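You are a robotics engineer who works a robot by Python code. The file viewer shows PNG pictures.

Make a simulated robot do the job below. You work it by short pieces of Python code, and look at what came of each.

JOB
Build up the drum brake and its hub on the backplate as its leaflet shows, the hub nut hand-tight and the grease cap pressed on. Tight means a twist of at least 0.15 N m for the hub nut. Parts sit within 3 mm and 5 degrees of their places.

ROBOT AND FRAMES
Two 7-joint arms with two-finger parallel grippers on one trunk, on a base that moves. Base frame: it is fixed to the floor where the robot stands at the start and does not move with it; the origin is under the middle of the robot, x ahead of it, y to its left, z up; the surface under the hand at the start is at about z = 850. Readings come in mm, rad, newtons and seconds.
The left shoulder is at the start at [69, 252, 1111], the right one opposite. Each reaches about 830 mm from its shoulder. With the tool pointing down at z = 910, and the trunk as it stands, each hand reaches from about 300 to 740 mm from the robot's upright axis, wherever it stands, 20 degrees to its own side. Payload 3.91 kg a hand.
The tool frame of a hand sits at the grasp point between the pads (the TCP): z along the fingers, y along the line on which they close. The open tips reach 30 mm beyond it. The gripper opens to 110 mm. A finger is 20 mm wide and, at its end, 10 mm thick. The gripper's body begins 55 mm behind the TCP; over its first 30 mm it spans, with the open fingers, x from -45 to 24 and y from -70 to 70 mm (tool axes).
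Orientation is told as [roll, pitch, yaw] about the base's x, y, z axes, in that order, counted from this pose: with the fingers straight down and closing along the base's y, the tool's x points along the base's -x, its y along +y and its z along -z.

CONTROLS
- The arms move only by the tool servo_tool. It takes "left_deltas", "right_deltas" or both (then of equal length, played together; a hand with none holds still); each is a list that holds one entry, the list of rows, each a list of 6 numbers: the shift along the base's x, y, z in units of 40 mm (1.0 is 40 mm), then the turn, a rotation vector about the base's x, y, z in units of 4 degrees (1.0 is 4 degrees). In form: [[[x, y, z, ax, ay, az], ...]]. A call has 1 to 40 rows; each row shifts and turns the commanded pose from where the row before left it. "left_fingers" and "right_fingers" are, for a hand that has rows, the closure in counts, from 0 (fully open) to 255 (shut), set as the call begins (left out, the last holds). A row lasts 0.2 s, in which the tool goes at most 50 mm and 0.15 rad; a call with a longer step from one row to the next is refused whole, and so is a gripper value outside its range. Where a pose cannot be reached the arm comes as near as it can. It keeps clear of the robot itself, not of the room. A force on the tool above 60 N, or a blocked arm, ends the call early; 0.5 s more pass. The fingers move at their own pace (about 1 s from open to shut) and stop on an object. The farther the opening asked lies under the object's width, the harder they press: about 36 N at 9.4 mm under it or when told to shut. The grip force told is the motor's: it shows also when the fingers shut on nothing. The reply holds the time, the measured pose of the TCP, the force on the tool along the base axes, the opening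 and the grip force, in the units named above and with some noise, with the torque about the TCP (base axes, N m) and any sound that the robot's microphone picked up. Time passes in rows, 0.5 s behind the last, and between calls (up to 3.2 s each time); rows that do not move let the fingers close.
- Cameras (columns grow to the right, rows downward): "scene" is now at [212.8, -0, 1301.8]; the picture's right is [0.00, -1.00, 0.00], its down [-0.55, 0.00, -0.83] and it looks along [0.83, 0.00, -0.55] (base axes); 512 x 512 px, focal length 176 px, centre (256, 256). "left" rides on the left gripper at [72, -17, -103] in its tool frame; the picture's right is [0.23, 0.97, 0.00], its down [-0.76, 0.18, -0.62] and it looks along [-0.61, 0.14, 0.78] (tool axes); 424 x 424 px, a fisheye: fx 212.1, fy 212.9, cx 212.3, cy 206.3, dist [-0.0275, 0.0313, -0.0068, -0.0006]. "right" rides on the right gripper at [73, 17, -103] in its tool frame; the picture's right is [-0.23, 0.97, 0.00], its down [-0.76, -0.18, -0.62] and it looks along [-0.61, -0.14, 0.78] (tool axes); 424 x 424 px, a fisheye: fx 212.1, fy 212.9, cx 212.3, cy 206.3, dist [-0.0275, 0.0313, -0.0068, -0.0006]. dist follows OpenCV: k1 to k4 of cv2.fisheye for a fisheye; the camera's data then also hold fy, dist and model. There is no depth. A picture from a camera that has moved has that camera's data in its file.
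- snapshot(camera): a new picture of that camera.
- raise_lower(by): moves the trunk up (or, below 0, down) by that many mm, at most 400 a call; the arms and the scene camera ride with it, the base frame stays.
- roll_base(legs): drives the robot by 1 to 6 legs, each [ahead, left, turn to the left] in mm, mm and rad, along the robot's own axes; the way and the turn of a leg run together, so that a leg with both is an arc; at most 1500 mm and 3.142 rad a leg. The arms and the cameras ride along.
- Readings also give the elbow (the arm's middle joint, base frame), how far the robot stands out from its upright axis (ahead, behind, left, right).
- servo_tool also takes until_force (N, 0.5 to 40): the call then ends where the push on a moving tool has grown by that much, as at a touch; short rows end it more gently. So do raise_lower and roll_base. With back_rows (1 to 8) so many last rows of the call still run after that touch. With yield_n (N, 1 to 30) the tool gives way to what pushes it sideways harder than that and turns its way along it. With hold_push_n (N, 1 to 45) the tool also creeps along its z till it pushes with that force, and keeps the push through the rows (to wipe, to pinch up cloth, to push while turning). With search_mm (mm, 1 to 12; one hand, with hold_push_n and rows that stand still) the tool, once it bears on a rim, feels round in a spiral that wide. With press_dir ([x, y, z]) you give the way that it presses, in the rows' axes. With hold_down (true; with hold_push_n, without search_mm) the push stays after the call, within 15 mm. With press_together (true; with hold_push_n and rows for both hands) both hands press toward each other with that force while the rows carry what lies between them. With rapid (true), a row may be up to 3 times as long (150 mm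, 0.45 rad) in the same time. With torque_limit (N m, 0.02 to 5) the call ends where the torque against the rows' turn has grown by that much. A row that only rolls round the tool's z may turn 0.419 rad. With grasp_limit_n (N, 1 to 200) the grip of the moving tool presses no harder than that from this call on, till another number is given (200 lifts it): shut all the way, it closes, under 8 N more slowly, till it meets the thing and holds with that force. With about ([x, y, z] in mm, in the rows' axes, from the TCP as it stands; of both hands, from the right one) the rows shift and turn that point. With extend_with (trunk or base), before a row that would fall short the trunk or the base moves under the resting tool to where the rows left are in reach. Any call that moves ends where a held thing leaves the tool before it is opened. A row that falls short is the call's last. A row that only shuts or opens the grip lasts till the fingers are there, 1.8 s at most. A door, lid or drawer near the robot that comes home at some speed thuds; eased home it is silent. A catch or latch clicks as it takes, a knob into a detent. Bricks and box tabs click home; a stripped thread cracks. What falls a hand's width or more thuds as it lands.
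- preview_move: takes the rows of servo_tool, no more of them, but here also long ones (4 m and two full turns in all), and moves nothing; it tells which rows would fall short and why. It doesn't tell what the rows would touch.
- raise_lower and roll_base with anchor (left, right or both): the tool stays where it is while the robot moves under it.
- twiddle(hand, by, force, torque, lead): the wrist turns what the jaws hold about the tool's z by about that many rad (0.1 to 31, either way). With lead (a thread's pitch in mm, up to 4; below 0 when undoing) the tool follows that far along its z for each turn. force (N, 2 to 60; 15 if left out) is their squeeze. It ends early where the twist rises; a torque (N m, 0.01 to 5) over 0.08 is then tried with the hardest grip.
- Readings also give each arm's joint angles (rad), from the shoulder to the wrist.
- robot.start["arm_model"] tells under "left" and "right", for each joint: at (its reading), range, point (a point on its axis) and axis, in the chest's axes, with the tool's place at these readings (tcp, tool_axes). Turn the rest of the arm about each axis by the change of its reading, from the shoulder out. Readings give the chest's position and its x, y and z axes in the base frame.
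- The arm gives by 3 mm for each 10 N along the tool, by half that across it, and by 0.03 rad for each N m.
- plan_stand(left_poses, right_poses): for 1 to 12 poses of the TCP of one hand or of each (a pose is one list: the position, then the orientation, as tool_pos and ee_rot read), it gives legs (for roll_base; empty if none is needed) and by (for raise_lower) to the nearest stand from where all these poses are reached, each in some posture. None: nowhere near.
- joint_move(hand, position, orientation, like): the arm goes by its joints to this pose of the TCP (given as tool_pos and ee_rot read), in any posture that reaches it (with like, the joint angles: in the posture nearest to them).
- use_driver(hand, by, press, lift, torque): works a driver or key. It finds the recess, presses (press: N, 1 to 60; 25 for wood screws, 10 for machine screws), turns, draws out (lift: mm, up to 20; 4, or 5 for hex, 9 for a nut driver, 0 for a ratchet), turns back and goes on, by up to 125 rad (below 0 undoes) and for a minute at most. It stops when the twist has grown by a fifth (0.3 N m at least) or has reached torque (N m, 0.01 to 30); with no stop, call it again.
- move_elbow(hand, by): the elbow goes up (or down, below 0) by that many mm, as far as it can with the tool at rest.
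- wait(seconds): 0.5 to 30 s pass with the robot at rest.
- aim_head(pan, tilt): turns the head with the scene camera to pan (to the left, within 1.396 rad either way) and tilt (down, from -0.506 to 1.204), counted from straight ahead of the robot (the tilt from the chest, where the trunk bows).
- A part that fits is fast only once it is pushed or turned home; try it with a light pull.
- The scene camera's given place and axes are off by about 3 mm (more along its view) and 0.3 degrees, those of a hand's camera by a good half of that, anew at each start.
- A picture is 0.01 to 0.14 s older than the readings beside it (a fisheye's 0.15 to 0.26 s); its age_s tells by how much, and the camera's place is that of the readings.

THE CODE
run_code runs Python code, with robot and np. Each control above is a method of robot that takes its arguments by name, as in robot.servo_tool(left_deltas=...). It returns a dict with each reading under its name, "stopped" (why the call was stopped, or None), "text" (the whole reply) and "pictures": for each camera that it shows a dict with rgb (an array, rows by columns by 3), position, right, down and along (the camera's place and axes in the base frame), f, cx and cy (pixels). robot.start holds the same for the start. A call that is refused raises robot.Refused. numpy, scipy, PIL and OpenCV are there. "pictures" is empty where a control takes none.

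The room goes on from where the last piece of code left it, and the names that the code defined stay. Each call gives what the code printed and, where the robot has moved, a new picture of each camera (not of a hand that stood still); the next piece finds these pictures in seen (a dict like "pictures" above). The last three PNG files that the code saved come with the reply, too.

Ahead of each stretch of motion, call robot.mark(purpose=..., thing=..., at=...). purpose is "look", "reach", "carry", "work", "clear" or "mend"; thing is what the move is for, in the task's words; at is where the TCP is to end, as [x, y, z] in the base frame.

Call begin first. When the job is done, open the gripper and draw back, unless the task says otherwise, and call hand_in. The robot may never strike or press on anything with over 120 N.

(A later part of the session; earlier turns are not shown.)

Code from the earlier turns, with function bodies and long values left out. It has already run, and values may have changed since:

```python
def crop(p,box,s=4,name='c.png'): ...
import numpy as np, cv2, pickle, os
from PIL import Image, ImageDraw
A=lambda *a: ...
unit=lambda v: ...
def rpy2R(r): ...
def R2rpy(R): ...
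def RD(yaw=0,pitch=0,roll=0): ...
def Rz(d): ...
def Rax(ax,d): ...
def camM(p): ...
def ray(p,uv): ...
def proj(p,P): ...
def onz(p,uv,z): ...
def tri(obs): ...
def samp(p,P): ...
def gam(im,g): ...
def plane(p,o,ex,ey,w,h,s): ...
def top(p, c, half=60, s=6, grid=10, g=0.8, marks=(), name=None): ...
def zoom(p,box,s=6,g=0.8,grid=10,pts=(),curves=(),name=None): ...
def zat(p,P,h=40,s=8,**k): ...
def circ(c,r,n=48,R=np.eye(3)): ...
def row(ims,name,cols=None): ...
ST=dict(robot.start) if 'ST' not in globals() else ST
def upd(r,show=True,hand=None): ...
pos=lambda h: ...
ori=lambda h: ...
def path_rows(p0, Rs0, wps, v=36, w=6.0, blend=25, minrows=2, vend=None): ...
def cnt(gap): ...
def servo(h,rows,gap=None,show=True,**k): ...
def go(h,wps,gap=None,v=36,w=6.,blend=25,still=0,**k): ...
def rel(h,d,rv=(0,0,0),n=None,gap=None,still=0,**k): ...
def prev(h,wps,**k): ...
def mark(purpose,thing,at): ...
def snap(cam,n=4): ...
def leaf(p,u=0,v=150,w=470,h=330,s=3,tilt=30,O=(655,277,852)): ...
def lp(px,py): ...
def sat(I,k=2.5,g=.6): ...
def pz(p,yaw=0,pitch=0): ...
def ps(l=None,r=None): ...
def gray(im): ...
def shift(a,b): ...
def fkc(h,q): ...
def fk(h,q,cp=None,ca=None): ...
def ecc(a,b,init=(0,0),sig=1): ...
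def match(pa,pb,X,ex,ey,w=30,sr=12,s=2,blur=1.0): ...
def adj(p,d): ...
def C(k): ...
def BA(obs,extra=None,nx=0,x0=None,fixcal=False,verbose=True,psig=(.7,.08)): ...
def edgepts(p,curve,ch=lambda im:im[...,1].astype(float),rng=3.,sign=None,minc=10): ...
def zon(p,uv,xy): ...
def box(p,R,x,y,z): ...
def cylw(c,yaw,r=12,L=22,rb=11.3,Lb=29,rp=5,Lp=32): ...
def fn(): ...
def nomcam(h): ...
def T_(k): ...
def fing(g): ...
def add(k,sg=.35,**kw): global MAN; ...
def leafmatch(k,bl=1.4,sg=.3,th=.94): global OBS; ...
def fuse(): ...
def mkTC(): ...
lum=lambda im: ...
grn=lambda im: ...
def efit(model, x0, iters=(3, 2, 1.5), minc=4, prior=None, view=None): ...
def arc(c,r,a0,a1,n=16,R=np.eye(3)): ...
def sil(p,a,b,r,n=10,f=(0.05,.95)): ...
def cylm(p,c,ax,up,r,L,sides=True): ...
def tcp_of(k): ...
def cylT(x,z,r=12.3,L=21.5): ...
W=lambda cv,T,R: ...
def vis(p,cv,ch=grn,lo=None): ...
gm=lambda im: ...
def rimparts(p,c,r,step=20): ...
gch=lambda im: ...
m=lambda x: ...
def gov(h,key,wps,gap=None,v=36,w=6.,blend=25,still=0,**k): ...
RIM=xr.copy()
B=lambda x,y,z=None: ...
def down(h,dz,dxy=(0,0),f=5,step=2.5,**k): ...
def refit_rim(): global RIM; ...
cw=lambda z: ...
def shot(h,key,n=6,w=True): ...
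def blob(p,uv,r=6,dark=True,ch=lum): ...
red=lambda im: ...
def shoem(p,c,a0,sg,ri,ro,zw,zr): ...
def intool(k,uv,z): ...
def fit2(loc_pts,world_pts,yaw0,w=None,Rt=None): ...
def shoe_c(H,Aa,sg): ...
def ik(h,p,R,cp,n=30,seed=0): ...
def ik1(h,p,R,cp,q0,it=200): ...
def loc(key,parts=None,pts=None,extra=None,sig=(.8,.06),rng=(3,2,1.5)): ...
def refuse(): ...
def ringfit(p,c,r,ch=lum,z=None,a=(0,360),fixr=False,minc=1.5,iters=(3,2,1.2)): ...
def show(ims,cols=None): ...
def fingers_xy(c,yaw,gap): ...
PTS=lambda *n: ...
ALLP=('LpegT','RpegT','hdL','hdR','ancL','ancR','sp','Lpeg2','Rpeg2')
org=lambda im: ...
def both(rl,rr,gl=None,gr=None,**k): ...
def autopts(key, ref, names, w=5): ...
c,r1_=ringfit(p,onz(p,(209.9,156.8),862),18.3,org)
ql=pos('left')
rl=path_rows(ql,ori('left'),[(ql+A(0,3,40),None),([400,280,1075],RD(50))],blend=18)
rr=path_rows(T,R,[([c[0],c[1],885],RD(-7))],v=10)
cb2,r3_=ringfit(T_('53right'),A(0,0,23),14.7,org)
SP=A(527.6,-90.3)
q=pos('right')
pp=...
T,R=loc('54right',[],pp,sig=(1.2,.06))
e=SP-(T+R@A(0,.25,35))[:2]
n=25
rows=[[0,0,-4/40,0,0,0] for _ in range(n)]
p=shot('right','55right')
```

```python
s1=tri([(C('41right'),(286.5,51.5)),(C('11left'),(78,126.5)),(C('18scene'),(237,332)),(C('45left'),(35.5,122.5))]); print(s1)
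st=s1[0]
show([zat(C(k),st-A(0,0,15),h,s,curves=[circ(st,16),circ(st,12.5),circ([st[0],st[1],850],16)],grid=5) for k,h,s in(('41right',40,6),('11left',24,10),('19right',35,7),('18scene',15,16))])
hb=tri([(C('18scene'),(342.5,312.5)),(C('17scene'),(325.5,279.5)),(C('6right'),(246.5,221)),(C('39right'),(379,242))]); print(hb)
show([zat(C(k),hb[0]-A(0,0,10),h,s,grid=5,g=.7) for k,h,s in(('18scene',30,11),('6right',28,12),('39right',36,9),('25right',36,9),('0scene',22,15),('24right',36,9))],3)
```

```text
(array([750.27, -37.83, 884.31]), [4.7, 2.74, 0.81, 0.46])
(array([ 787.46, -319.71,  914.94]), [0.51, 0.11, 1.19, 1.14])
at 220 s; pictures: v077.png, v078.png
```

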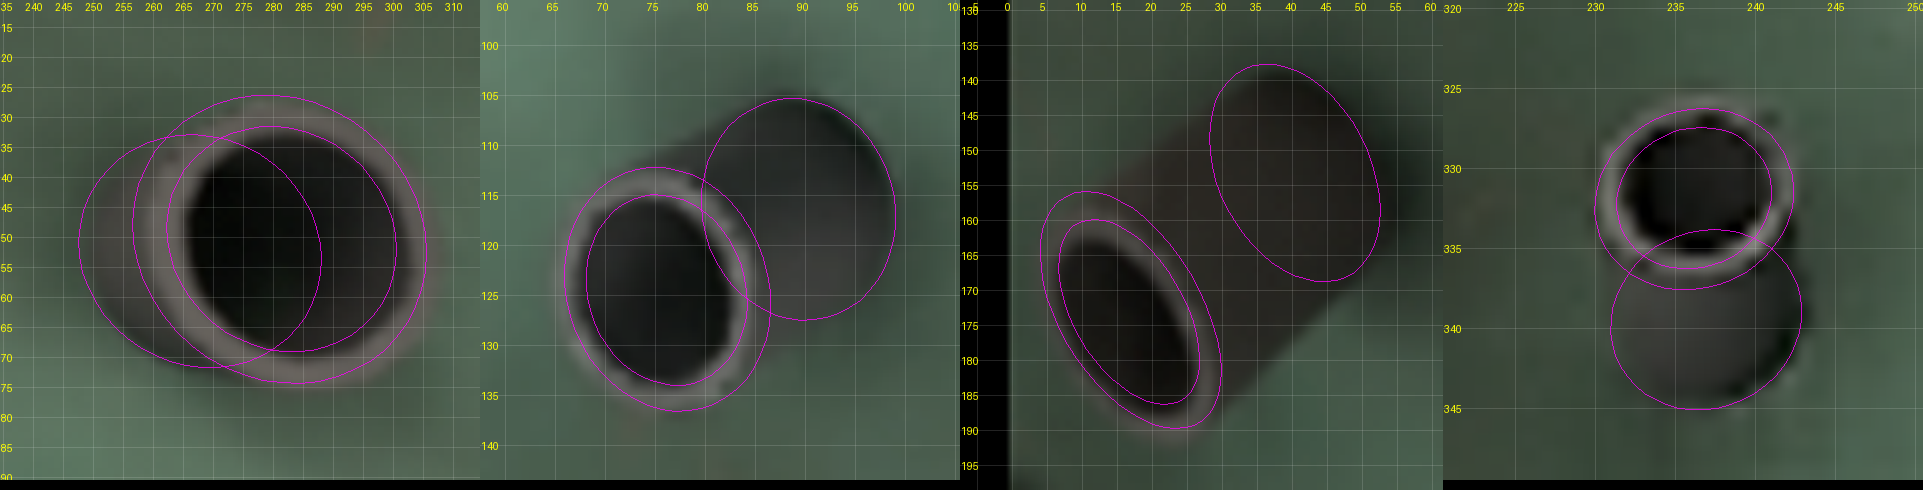

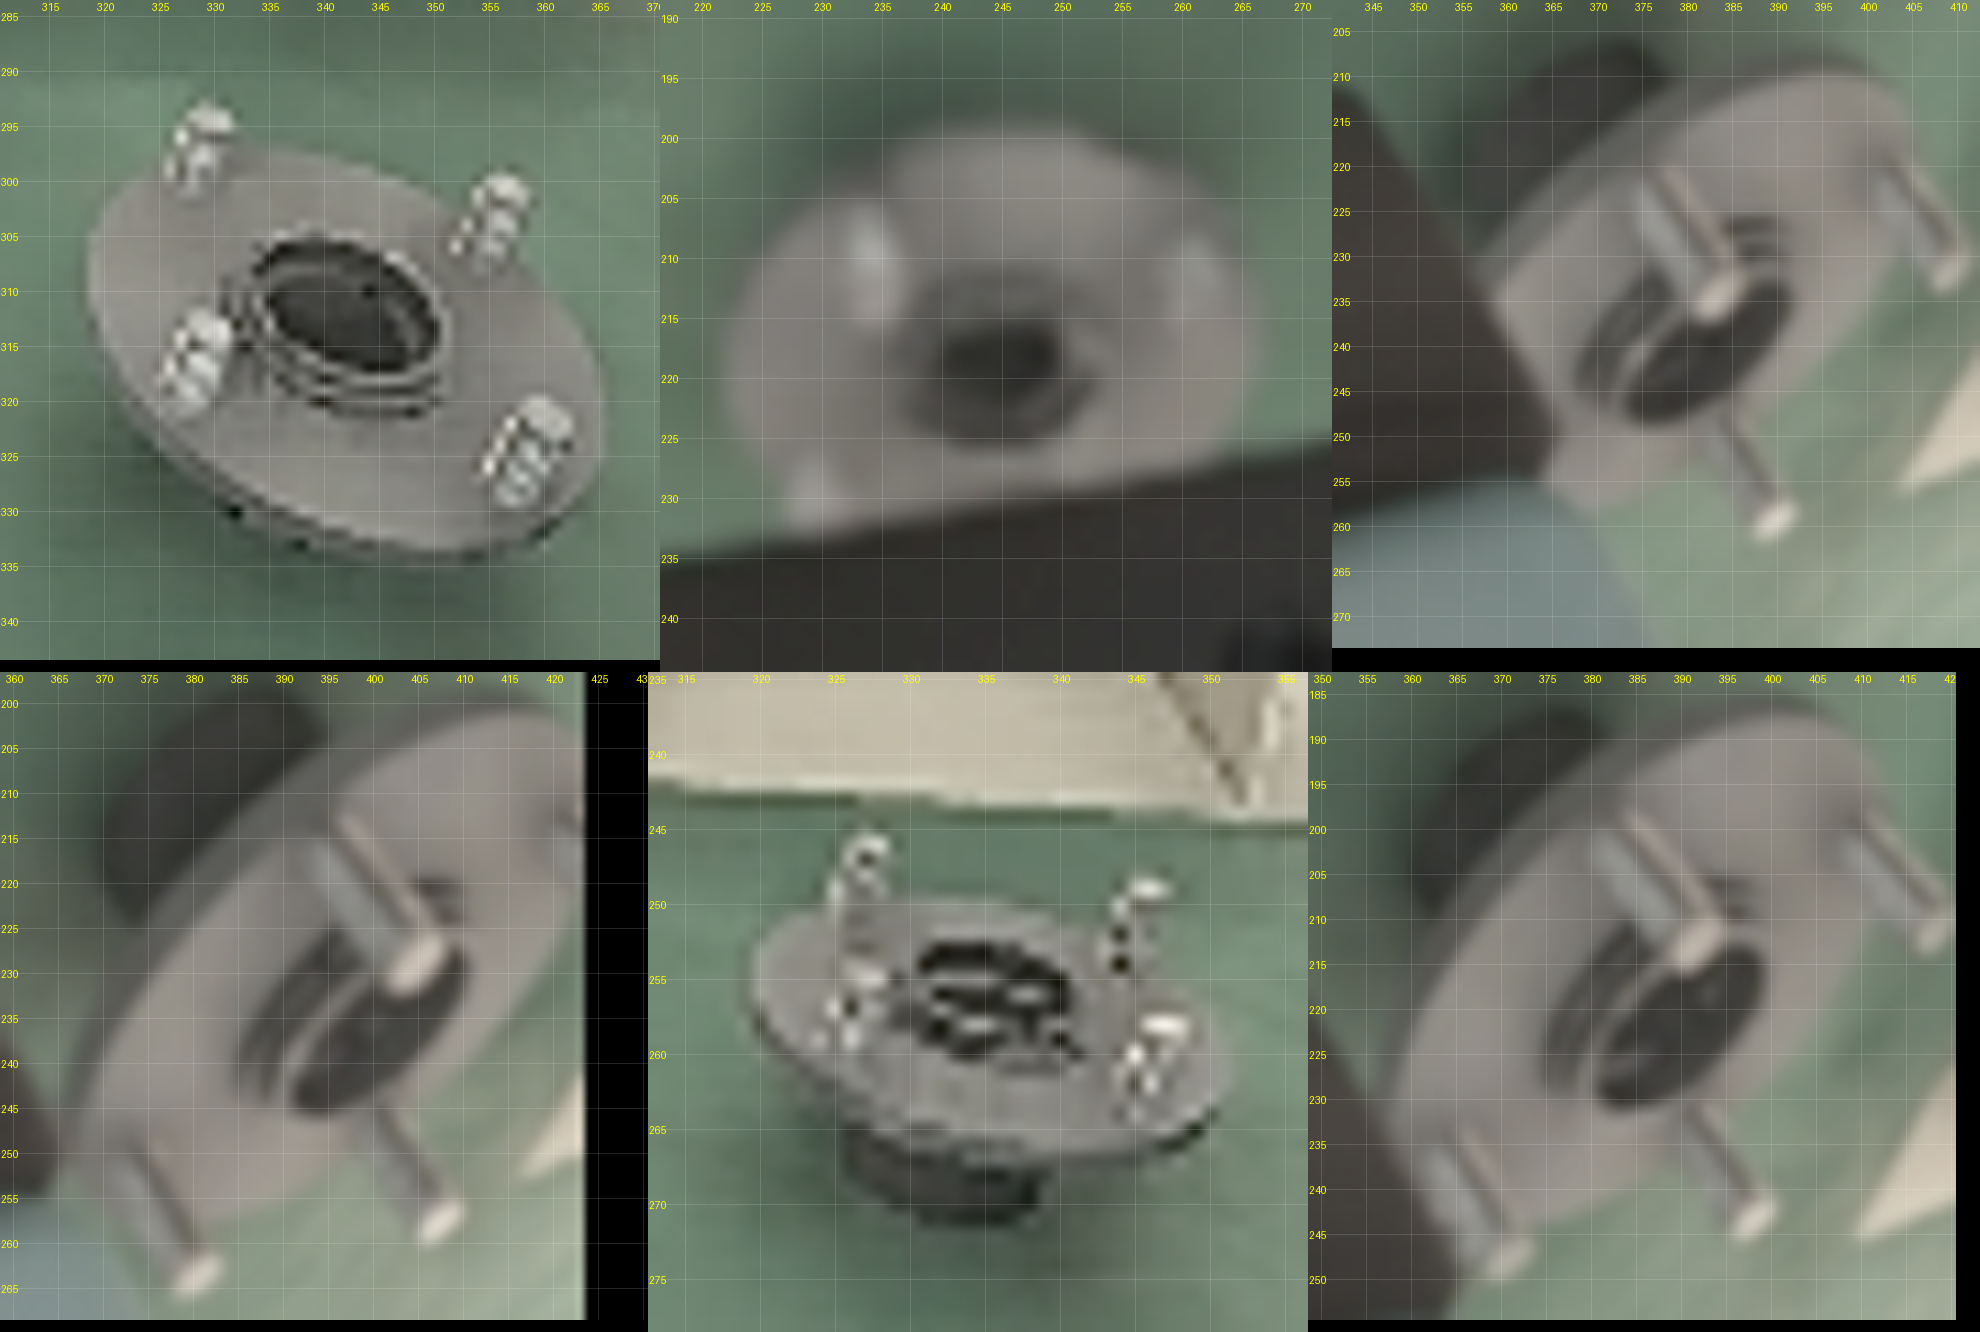

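```python
mark('clear','inner bearing',[SP[0],SP[1],1040])
rel('right',[0,0,0],n=2,gap=52)
q=pos('right'); sc_=A(750.3,-38.3,886.5)
go('right',[(q+A(0,0,92),None),(q+A(25,0,102),None)],blend=12)
mark('reach','spacer',[sc_[0],sc_[1],945])
b=A(ST['robot x, y, heading']); upd(robot.roll_base(legs=[[float(125-b[0]),float(80-b[1]),0]])); print(ST['robot x, y, heading'])
go('right',[([sc_[0]-20,sc_[1],1005],RD(-7)),([sc_[0],sc_[1],945],None)],blend=25)
p=shot('right','56right'); shot('scene','56scene',w=False)
show([zat(p,sc_-A(0,0,10),40,8,g=.7,curves=[circ(sc_,16),circ(sc_,12.5),circ([sc_[0],sc_[1],850],16)],grid=5)])
```

```text
right pos [527.3 -91.  943.4] rpy [-0.11  0.   -7.05] F [ 0.9  0.6 -0.5] T [0.02 0.01 0.01] gap 52.1 gf 0.0
   t=220.8 stopped: None ["right joints allow a turn about the tool's z of: [4.538, -1.222]"]
right pos [ 553.   -91.3 1045.3] rpy [-0.11  0.11 -7.05] F [ 0.7 -0.5  0.2] T [-0.03  0.02  0.01] gap 52.1 gf 0.0
   t=222.5 stopped: None ["right joints allow a turn about the tool's z of: [5.061, -1.222]"]
left pos [ 452.8  335.5 1076.9] rpy [ 0.11  0.23 49.9 ] F [0.  0.2 0.5] T [0.   0.   0.02] gap 27.5 gf 0.1
right pos [ 605.   -33.8 1045.3] rpy [-0.11  0.   -7.05] F [ 0.3 -0.8  0.5] T [0.   0.03 0.01] gap 52.1 gf 0.1
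   t=224.0 stopped: None []
[121.7, 79.0, 0.0]
right pos [748.4 -40.2 944.7] rpy [-0.23  0.11 -7.05] F [ 0.  -0.4  0.9] T [ 0.    0.01 -0.04] gap 52.1 gf 0.1
   t=226.0 stopped: None ["right joints allow a turn about the tool's z of: [5.236, -0.698]"]
at 226 s; pictures: scene, right, left, v079.png
```

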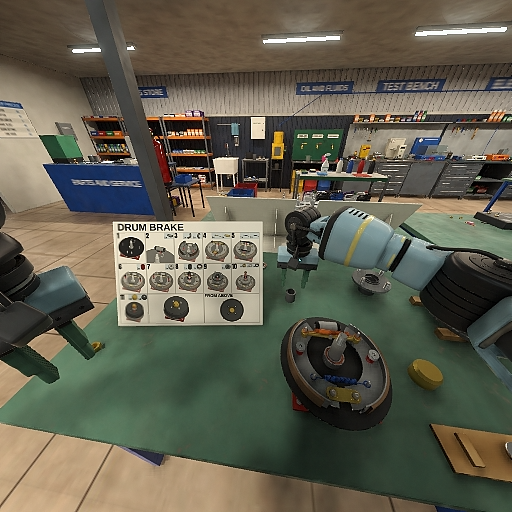

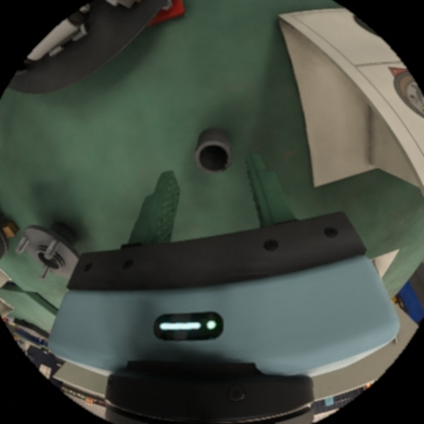

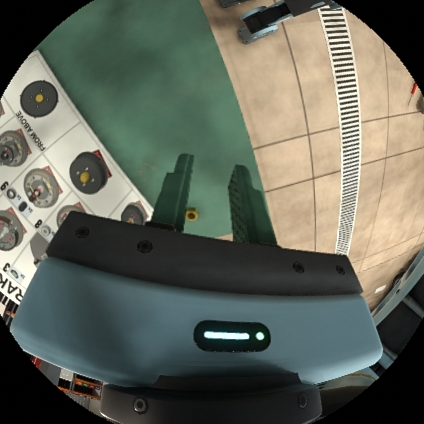

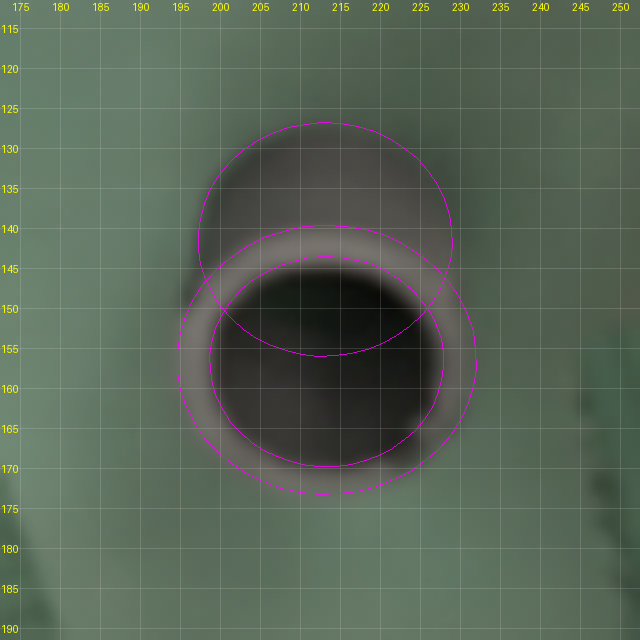

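```python
c,rr_=ringfit(C('56right'),sc_,12.2,lum); print(c)
gov('right','56right',[([c[0],c[1],897],RD(-7))],v=16)
rel('right',[0,0,0],n=1,gap=0)
assert 29<ST['right_finger_gap']<34
mark('carry','spacer',[SP[0],SP[1],1048])
q=pos('right')
go('right',[(q+A(-15,-3,130),None),([SP[0]+35,SP[1]+8,1064],None),([SP[0],SP[1],1048],RD(-7))],blend=25)
p=shot('right','57right')
pp=autopts('57right','54right',['Rpeg2','ancR','ancL','Lpeg2']); pp.update(autopts('57right','54right',['hdL','hdR'],11)); print(pp)
T,R=loc('57right',[],pp,sig=(1.2,.06))
ci,rr_=ringfit(T_('57right'),A(0,0,10.5),12.2,lum)
show([zat(T_('57right'),[0,0,20],45,8,g=.7,curves=[circ(ci,rr_),circ(ci,16),circ(ci+A(0,0,36.5),16)]),zoom(C('57right'),(110,30,320,200),4,g=.7,pts=PTS(*ALLP))])
```

```text
fit [750.82 -38.82  12.29] rms 0.21 n [38]
[750.82 -38.82 886.5 ]
right pos [751.9 -38.2 896.3] rpy [-0.11  0.   -7.05] F [-0.5  0.3 -0.1] T [0.02 0.01 0.  ] gap 52.1 gf 0.2
   t=228.0 stopped: None ["right joints allow a turn about the tool's z of: [5.236, -0.698]"]
right pos [751.9 -38.2 896.1] rpy [-0.11  0.   -7.05] F [ 0.1 -0.3  0. ] T [ 0.02 -0.01 -0.01] gap 30.8 gf 35.8
   t=228.7 stopped: None ["right joints allow a turn about the tool's z of: [5.236, -0.698]"]
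right pos [ 528.6  -89.9 1049.2] rpy [-0.11  0.   -7.05] F [ 0.3  0.2 -0.9] T [ 0.03 -0.04  0.  ] gap 30.8 gf 36.4
   t=231.6 stopped: None ["right joints allow a turn about the tool's z of: [4.887, -1.396]"]
{'Rpeg2': array([154.02, 105.21]), 'ancR': array([174.19,  77.2 ]), 'ancL': array([212.87,  67.8 ]), 'Lpeg2': array([247.11,  83.08]), 'hdL': array([277.7 , 125.62]), 'hdR': array([146.45, 154.1 ])}
57right d [-0.05 -0.41 -0.4   0.    0.   -0.01] parts [] pt res [-0.01  0.02  0.42  0.12  0.04 -0.36 -0.09 -0.21 -0.17  0.01 -0.04  0.37] rms 0.51
   tcp [ 527.53  -90.18 1047.67] rpy [ 0.45 -0.05 -7.05] reading [ 527.8  -89.2 1047.6]
fit [-0.68 -0.09 12.39] rms 0.23 n [33]
at 232 s; pictures: scene, right, v080.png
```

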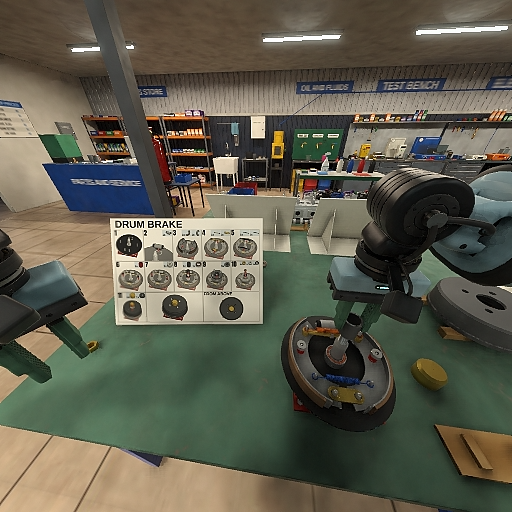

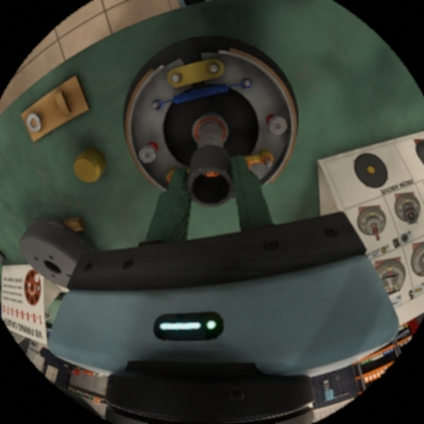

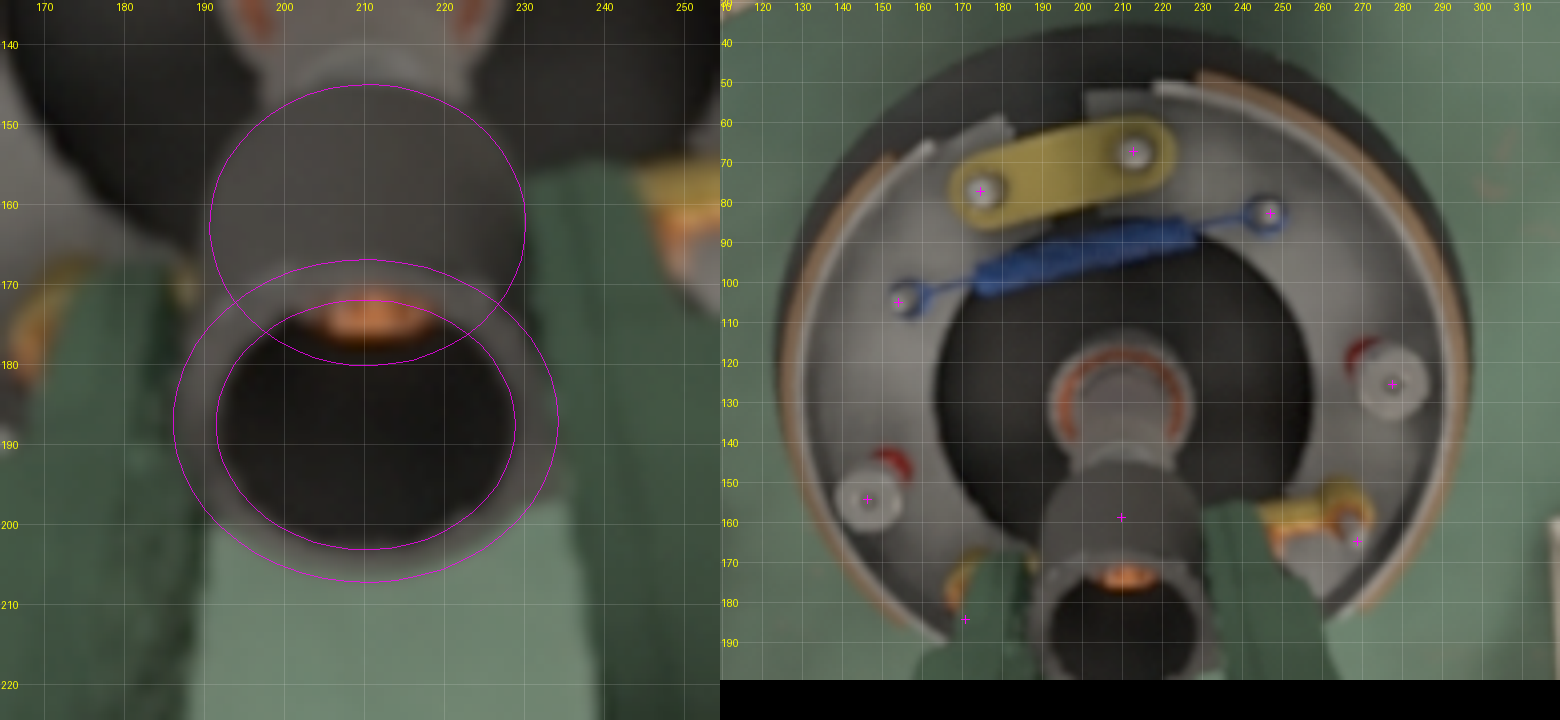

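```python
e=SP-(T+R@A(ci[0],ci[1],40))[:2]; print(e); assert np.linalg.norm(e)<2.5
mark('carry','spacer',[SP[0],SP[1],966])
n=22; rows=[[0,0,-4/40,0,0,0] for _ in range(n)]; rows[0][:2]=[float(e[0]/40),float(e[1]/40)]
servo('right',rows,until_force=7)
p=shot('right','58right')
show([zoom(p,(120,90,300,250),5,g=.7)])
```

```text
[-0.66 -0.25]
right pos [528.9 -90.7 967.6] rpy [ 0.4  -0.11 -7.05] F [ 4.4 -0.5  0.8] T [-0.07 -0.01 -0.01] gap 30.8 gf 35.7
   t=237.0 stopped: stopped in row 22 (right hand): the force on the tool changed by as much as was asked; the commanded pose now lies on the row's line, as far along as the tool got ["right joints allow a turn about the tool's z of: [4.538, -1.396]", "stopped in row 22 (right hand): the force on the tool changed by as much as was asked; the commanded pose now lies on the row's line, as far along as the tool got"]
at 238 s; pictures: scene, right, v081.png
```

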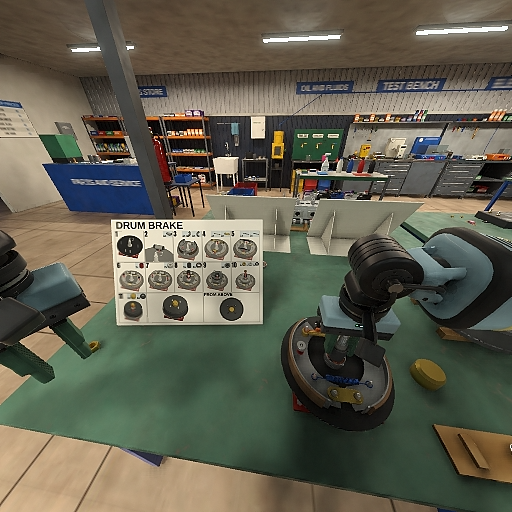

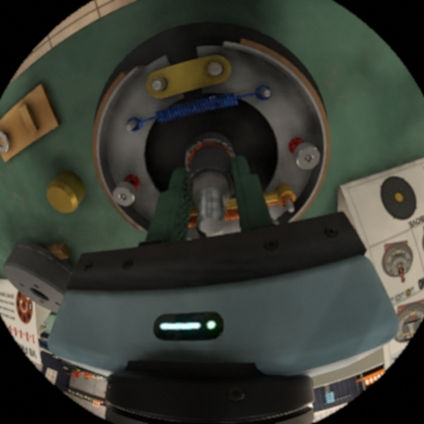

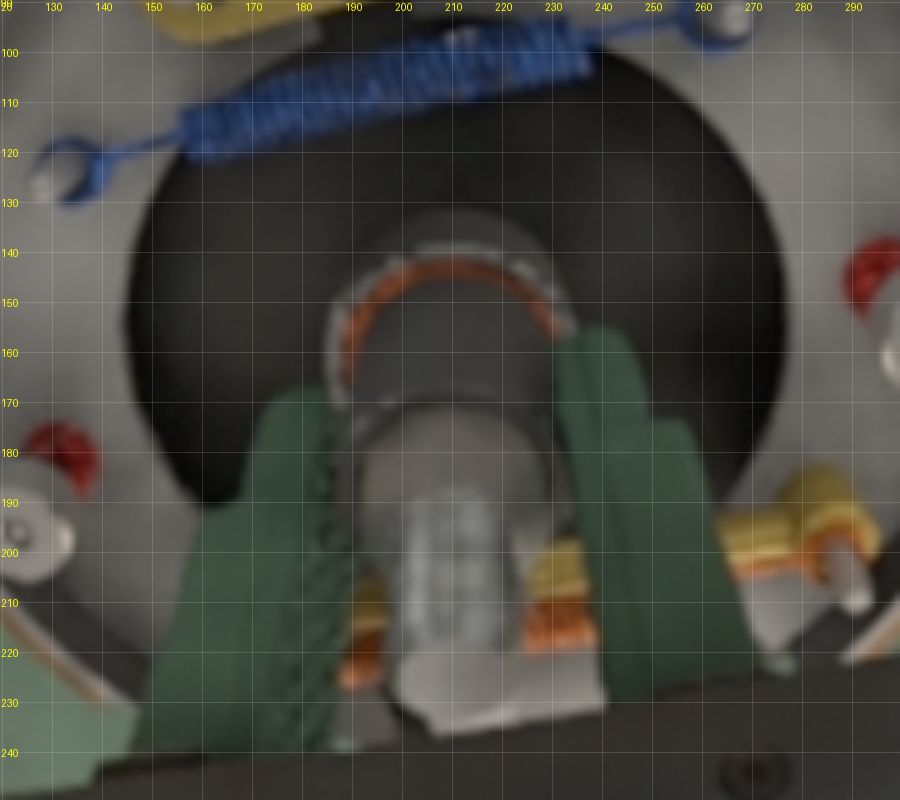

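```python
ST4=[tri(o) for o in([(C('18scene'),(329.2,313.5)),(C('39right'),(384,234.3)),(C('24right'),(391.5,212.5)),(C('0scene'),(327,254.6))],
 [(C('18scene'),(329.4,294.3)),(C('39right'),(409.2,230.5)),(C('24right'),(418,211.5)),(C('0scene'),(327.2,246))],
 [(C('18scene'),(356.4,300.7)),(C('39right'),(389.7,259)),(C('24right'),(398,243)),(C('0scene'),(345.8,249))],
 [(C('18scene'),(359.7,321.6)),(C('24right'),(370.5,247.5)),(C('0scene'),(347,258))])]
for s in ST4: print(s)
S4=np.array([s[0] for s in ST4]); hc=S4.mean(0); print(hc,np.linalg.norm(S4-hc,axis=1),np.degrees(np.arctan2((S4-hc)[:,1],(S4-hc)[:,0])))
def hubw(c,z0=850,ang=None):
    return [circ([c[0],c[1],z0+z],r) for z,r in((0,28),(46,62),(54,62),(54,27.5),(60,27.5),(60,24),(68,24),(68,21))]
show([zat(C(k),hc-A(0,0,25),h,s,grid=5,g=.7,curves=hubw(hc)) for k,h,s in(('18scene',30,11),('39right',36,9),('24right',36,9),('56right',45,7))],2)
```

```text
(array([ 772.46, -276.52,  928.67]), [0.16, 1.2, 0.84, 0.12])
(array([ 839.28, -300.94,  927.42]), [0.17, 0.62, 0.9, 0.17])
(array([ 815.93, -367.53,  927.52]), [0.14, 0.84, 0.34, 0.23])
(array([ 747.67, -342.22,  928.83]), [0.11, 0.39, 0.12])
[ 793.83 -321.8   928.11] [50.07 50.01 50.79 50.48] [ 115.27   24.66  -64.21 -156.14]
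at 238 s; pictures: v082.png
```

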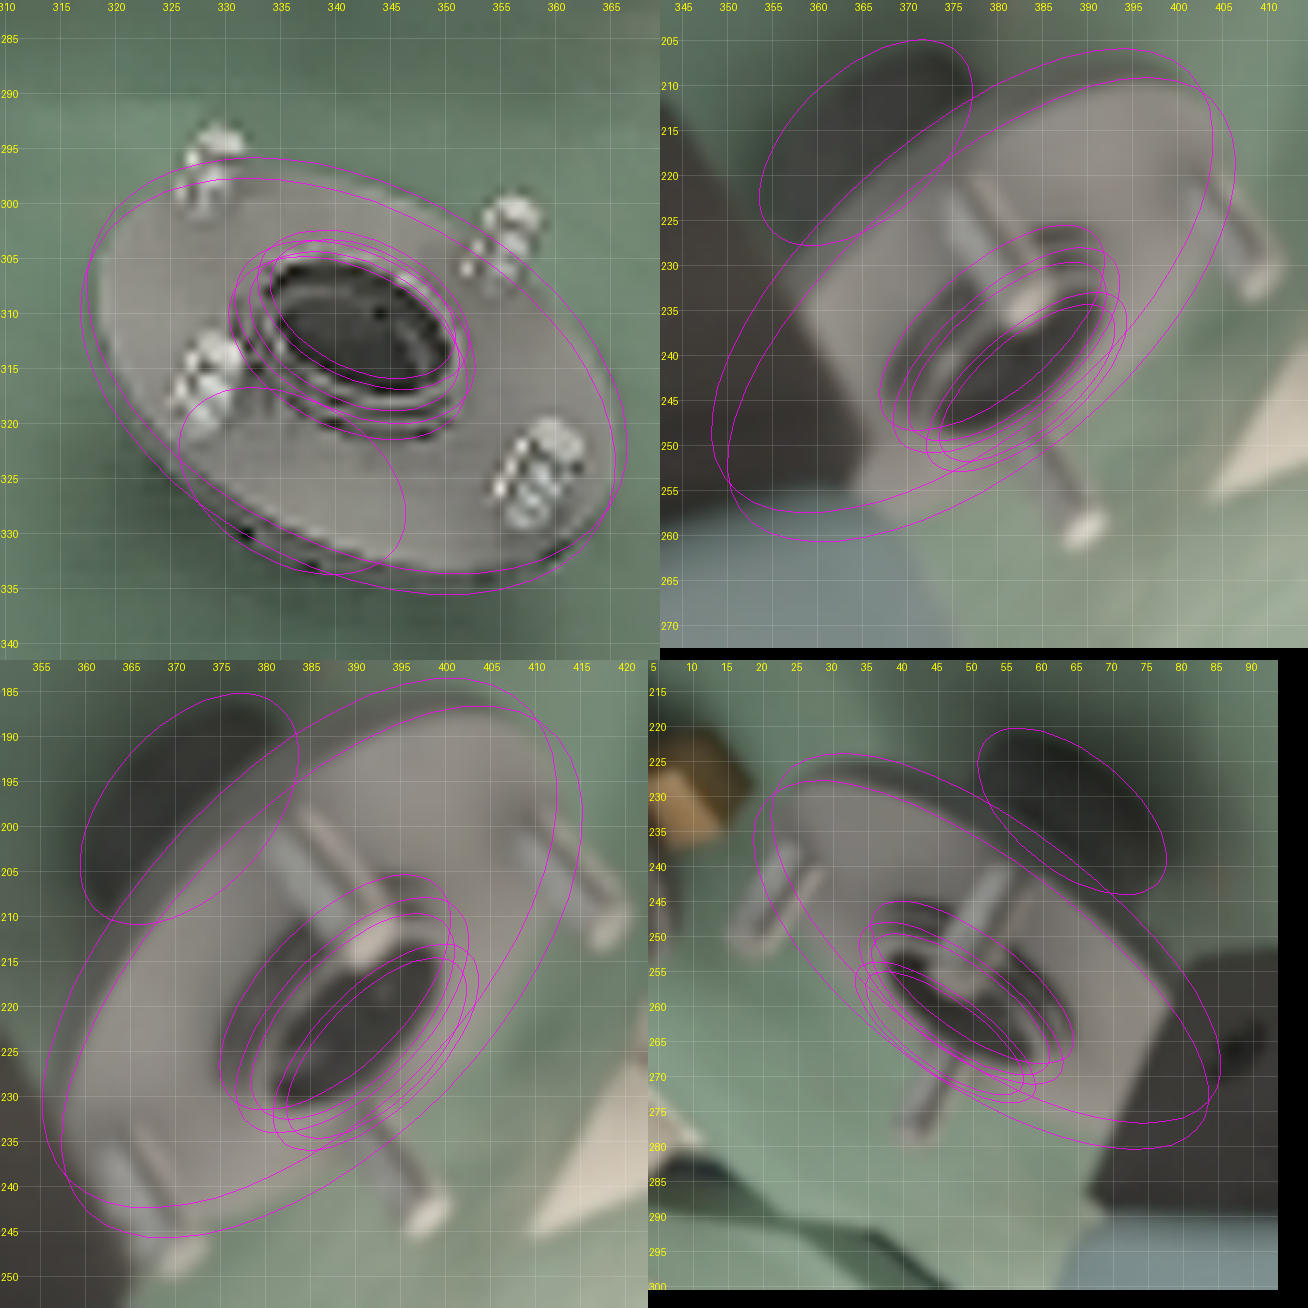

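```python
q=pos('right')
wp=[(q+A(0,0,68),None),([hc[0]-45,hc[1]+35,1010],RD(-20)),([hc[0],hc[1],968],None)]
r=prev('right',wp+[([hc[0],hc[1],932],None)])
if 'every row' in r['text']:
    mark('clear','spacer',q+A(0,0,68))
    rel('right',[.8,0,0],n=2,gap=46)
    mark('reach','hub',[hc[0],hc[1],968])
    r1=path_rows(pos('right'),ori('right'),wp,blend=14)
    servo('right',r1[:4],show=False); servo('right',r1[4:],gap=70)
    p=shot('right','59right'); shot('scene','59scene',w=False)
    show([zat(p,hc-A(0,0,20),80,6,g=.7,curves=hubw(hc),pts=S4),zoom(C('59scene'),(275,305,400,435),7)])
```

```text
every row is in reach
right pos [527.  -90.8 967.6] rpy [ 0.4  -0.11 -7.05] F [0.  0.6 0. ] T [ 0.03  0.   -0.02] gap 45.9 gf 0.1
   t=238.4 stopped: None ["right joints allow a turn about the tool's z of: [4.538, -1.396]"]
right pos [ 794.8 -322.   966.6] rpy [ -0.17   0.06 -19.71] F [ 0.8 -0.7 -0.4] T [ 0.03 -0.01  0.02] gap 70.2 gf 0.1
   t=242.4 stopped: None ["right joints allow a turn about the tool's z of: [5.585, -0.175]"]
at 243 s; pictures: scene, right, v083.png
```

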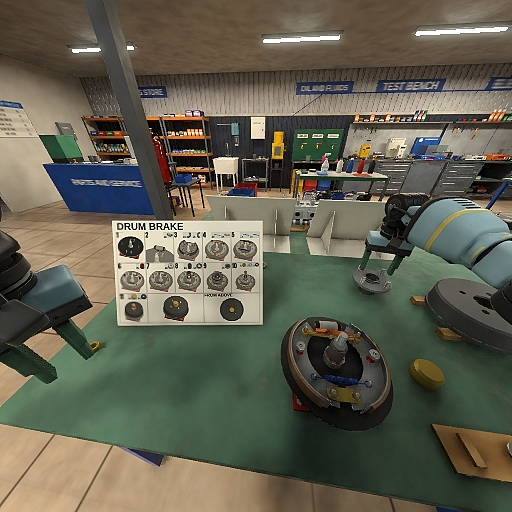

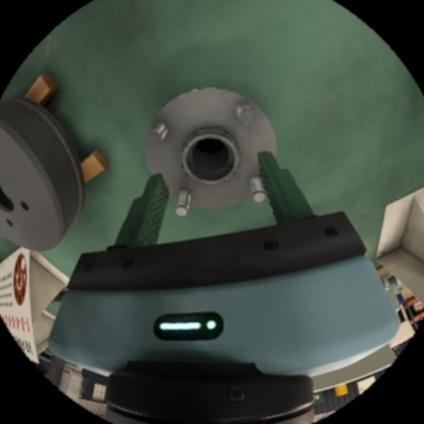

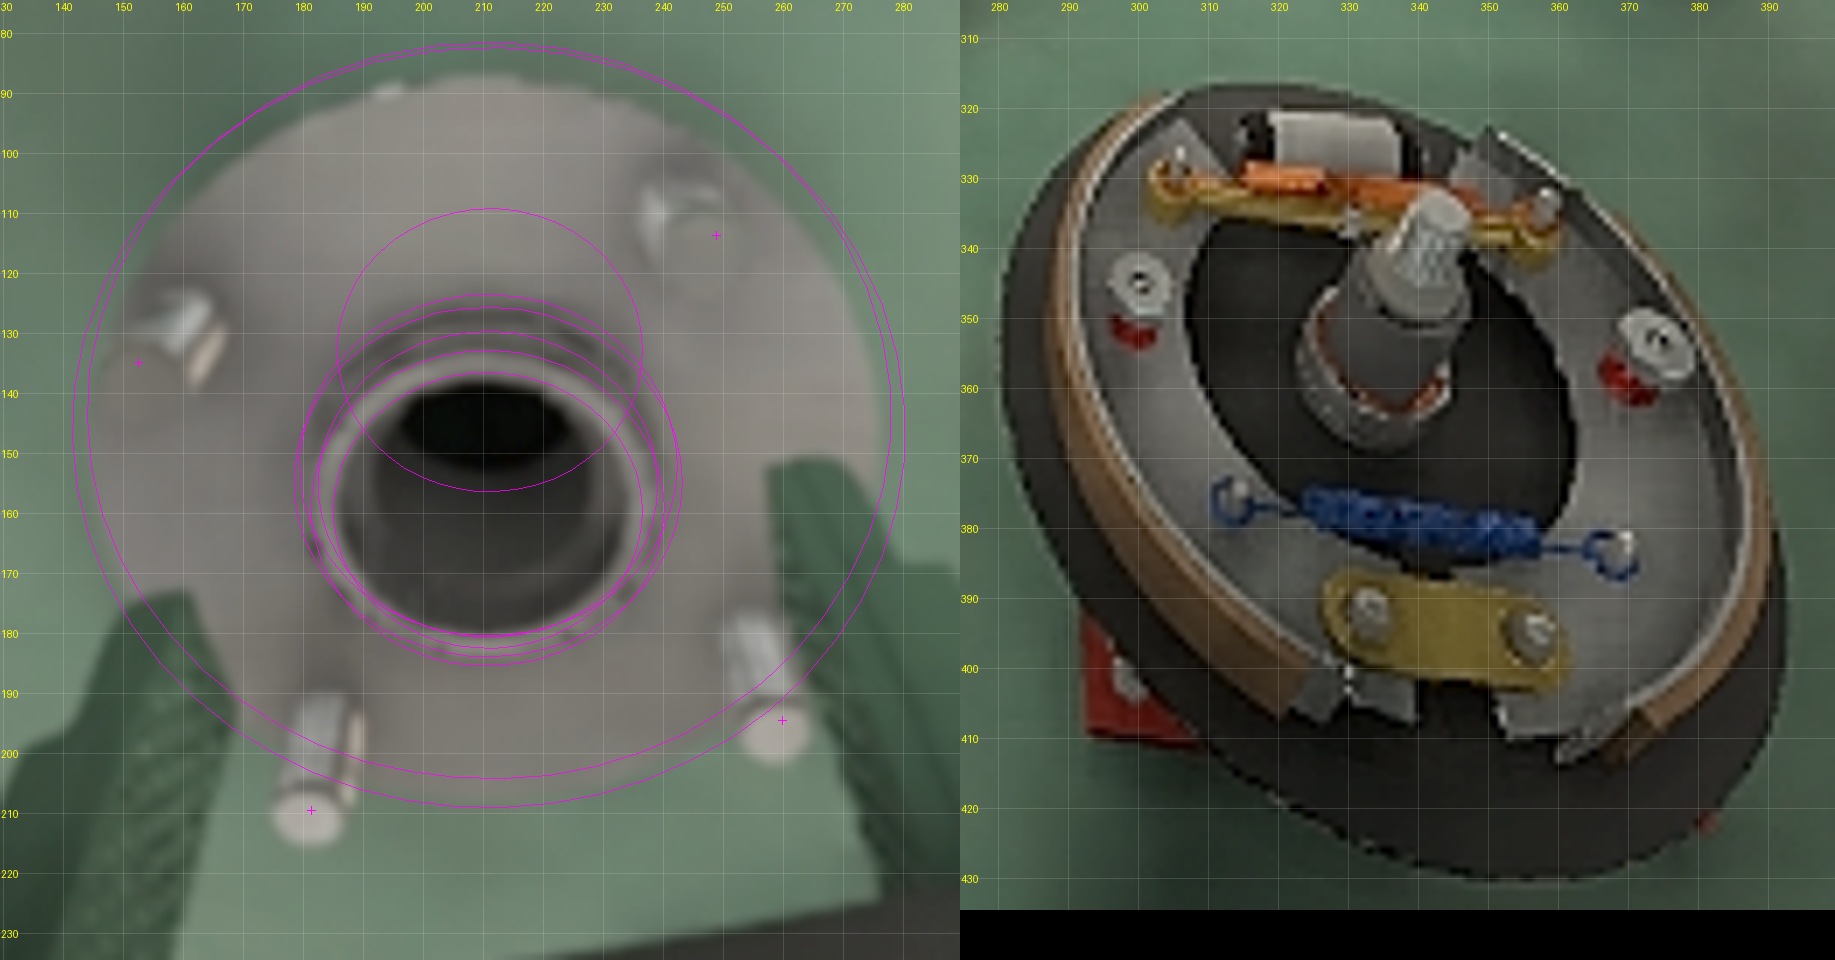

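```python
p=C('59right')
ST4=[tri(o) for o in([(C('18scene'),(329.2,313.5)),(C('39right'),(384,234.3)),(C('24right'),(391.5,212.5)),(C('0scene'),(327,254.6)),(p,(247.7,116.5))],
 [(C('18scene'),(329.4,294.3)),(C('39right'),(409.2,230.5)),(C('24right'),(418,211.5)),(C('0scene'),(327.2,246)),(p,(258.5,196.8))],
 [(C('18scene'),(356.4,300.7)),(C('39right'),(389.7,259)),(C('24right'),(398,243)),(C('0scene'),(345.8,249)),(p,(180.6,210.8))],
 [(C('18scene'),(359.7,321.6)),(C('24right'),(370.5,247.5)),(C('0scene'),(347,258)),(p,(152.6,137.5))])]
S4=np.array([s[0] for s in ST4]); print(S4,S4.mean(0))
s2=np.array([onz(p,uv,928) for uv in((258.5,196.8),(180.6,210.8))]); print(s2,np.linalg.norm(s2[0]-s2[1]),np.degrees(np.arctan2(*(s2[0]-s2[1])[1::-1])))
for z in(901,903): print(z,efit(lambda x:[(p,arc([x[0],x[1],z],x[2],100,250,30),gm,0),(p,arc([x[0],x[1],z],x[2],-12,0,5),gm,0)],[796,-322,60],iters=(4,2,1.5),minc=1))
for z in(913,915,917): print(z,ringfit(p,A(hc[0]+1,hc[1]-.5,z),20.5,lum))
show([zat(p,hc-A(0,0,20),42,11,g=.6,grid=5),zat(C('44left'),hc,5,2)])
```

```text
[[ 773.75 -277.72  927.59]
 [ 841.08 -302.46  926.23]
 [ 816.62 -368.43  927.07]
 [ 748.96 -343.54  927.76]] [ 795.1  -323.04  927.16]
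[[ 840.24 -302.9   928.  ]
 [ 816.24 -368.75  928.  ]] 70.0811957037076 69.97667966226162
fit [ 795.99 -323.66   60.09] rms 0.37 n [30, 5]
901 [ 795.99 -323.66   60.09]
fit [ 795.23 -323.15   59.4 ] rms 0.37 n [30, 5]
903 [ 795.23 -323.15   59.4 ]
fit [ 794.92 -323.38   20.23] rms 0.22 n [40]
913 (array([ 794.92, -323.38,  913.  ]), np.float64(20.23350545226712))
fit [ 794.11 -322.82   19.98] rms 0.22 n [40]
915 (array([ 794.11, -322.82,  915.  ]), np.float64(19.98200357650926))
fit [ 793.31 -322.27   19.73] rms 0.23 n [40]
917 (array([ 793.31, -322.27,  917.  ]), np.float64(19.727502101863262))
at 243 s; pictures: v084.png
```

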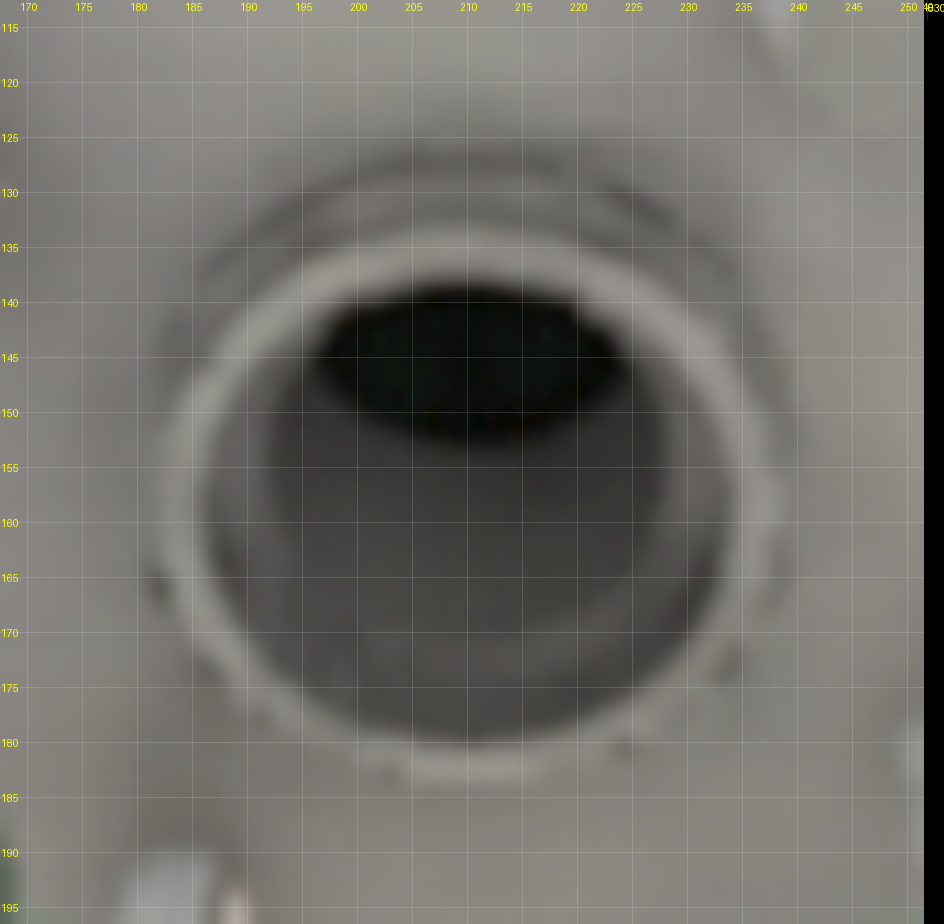

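```python
import inspect
print(pos('right'),R2rpy(ori('right')))
```

```text
[ 794.9 -321.6  966.6] [-0.   -0.   -0.34]
at 243 s; pictures: none, as the robot has not moved
```

```python
p=shot('right','60right'); s=shot('scene','60scene')
Image.fromarray(p['rgb']).resize((1060,1060),Image.LANCZOS).save('a.png')
Image.fromarray(s['rgb']).resize((1024,1024),Image.LANCZOS).save('b.png')
print(tcp_of('60right'),ST.keys())
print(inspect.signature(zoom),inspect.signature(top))
```

```text
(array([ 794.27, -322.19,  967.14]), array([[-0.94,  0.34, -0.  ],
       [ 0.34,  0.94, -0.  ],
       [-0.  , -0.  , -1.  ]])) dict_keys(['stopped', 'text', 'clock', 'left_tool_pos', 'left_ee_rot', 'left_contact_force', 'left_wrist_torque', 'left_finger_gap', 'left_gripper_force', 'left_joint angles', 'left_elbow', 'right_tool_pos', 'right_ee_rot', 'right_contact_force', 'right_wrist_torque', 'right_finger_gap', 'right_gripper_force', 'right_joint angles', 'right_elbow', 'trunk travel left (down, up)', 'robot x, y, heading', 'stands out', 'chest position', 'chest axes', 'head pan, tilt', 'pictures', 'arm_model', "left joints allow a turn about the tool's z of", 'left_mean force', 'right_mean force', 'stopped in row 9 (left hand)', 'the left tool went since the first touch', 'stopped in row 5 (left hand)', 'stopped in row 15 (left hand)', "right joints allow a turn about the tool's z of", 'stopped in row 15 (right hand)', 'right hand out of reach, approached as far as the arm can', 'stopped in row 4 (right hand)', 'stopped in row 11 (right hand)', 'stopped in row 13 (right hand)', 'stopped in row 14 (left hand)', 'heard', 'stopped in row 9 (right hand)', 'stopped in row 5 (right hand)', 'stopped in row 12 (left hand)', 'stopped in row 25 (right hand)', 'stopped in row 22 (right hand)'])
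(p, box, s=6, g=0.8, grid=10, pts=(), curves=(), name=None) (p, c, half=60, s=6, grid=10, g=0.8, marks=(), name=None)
at 244 s; pictures: scene, a.png, b.png
```

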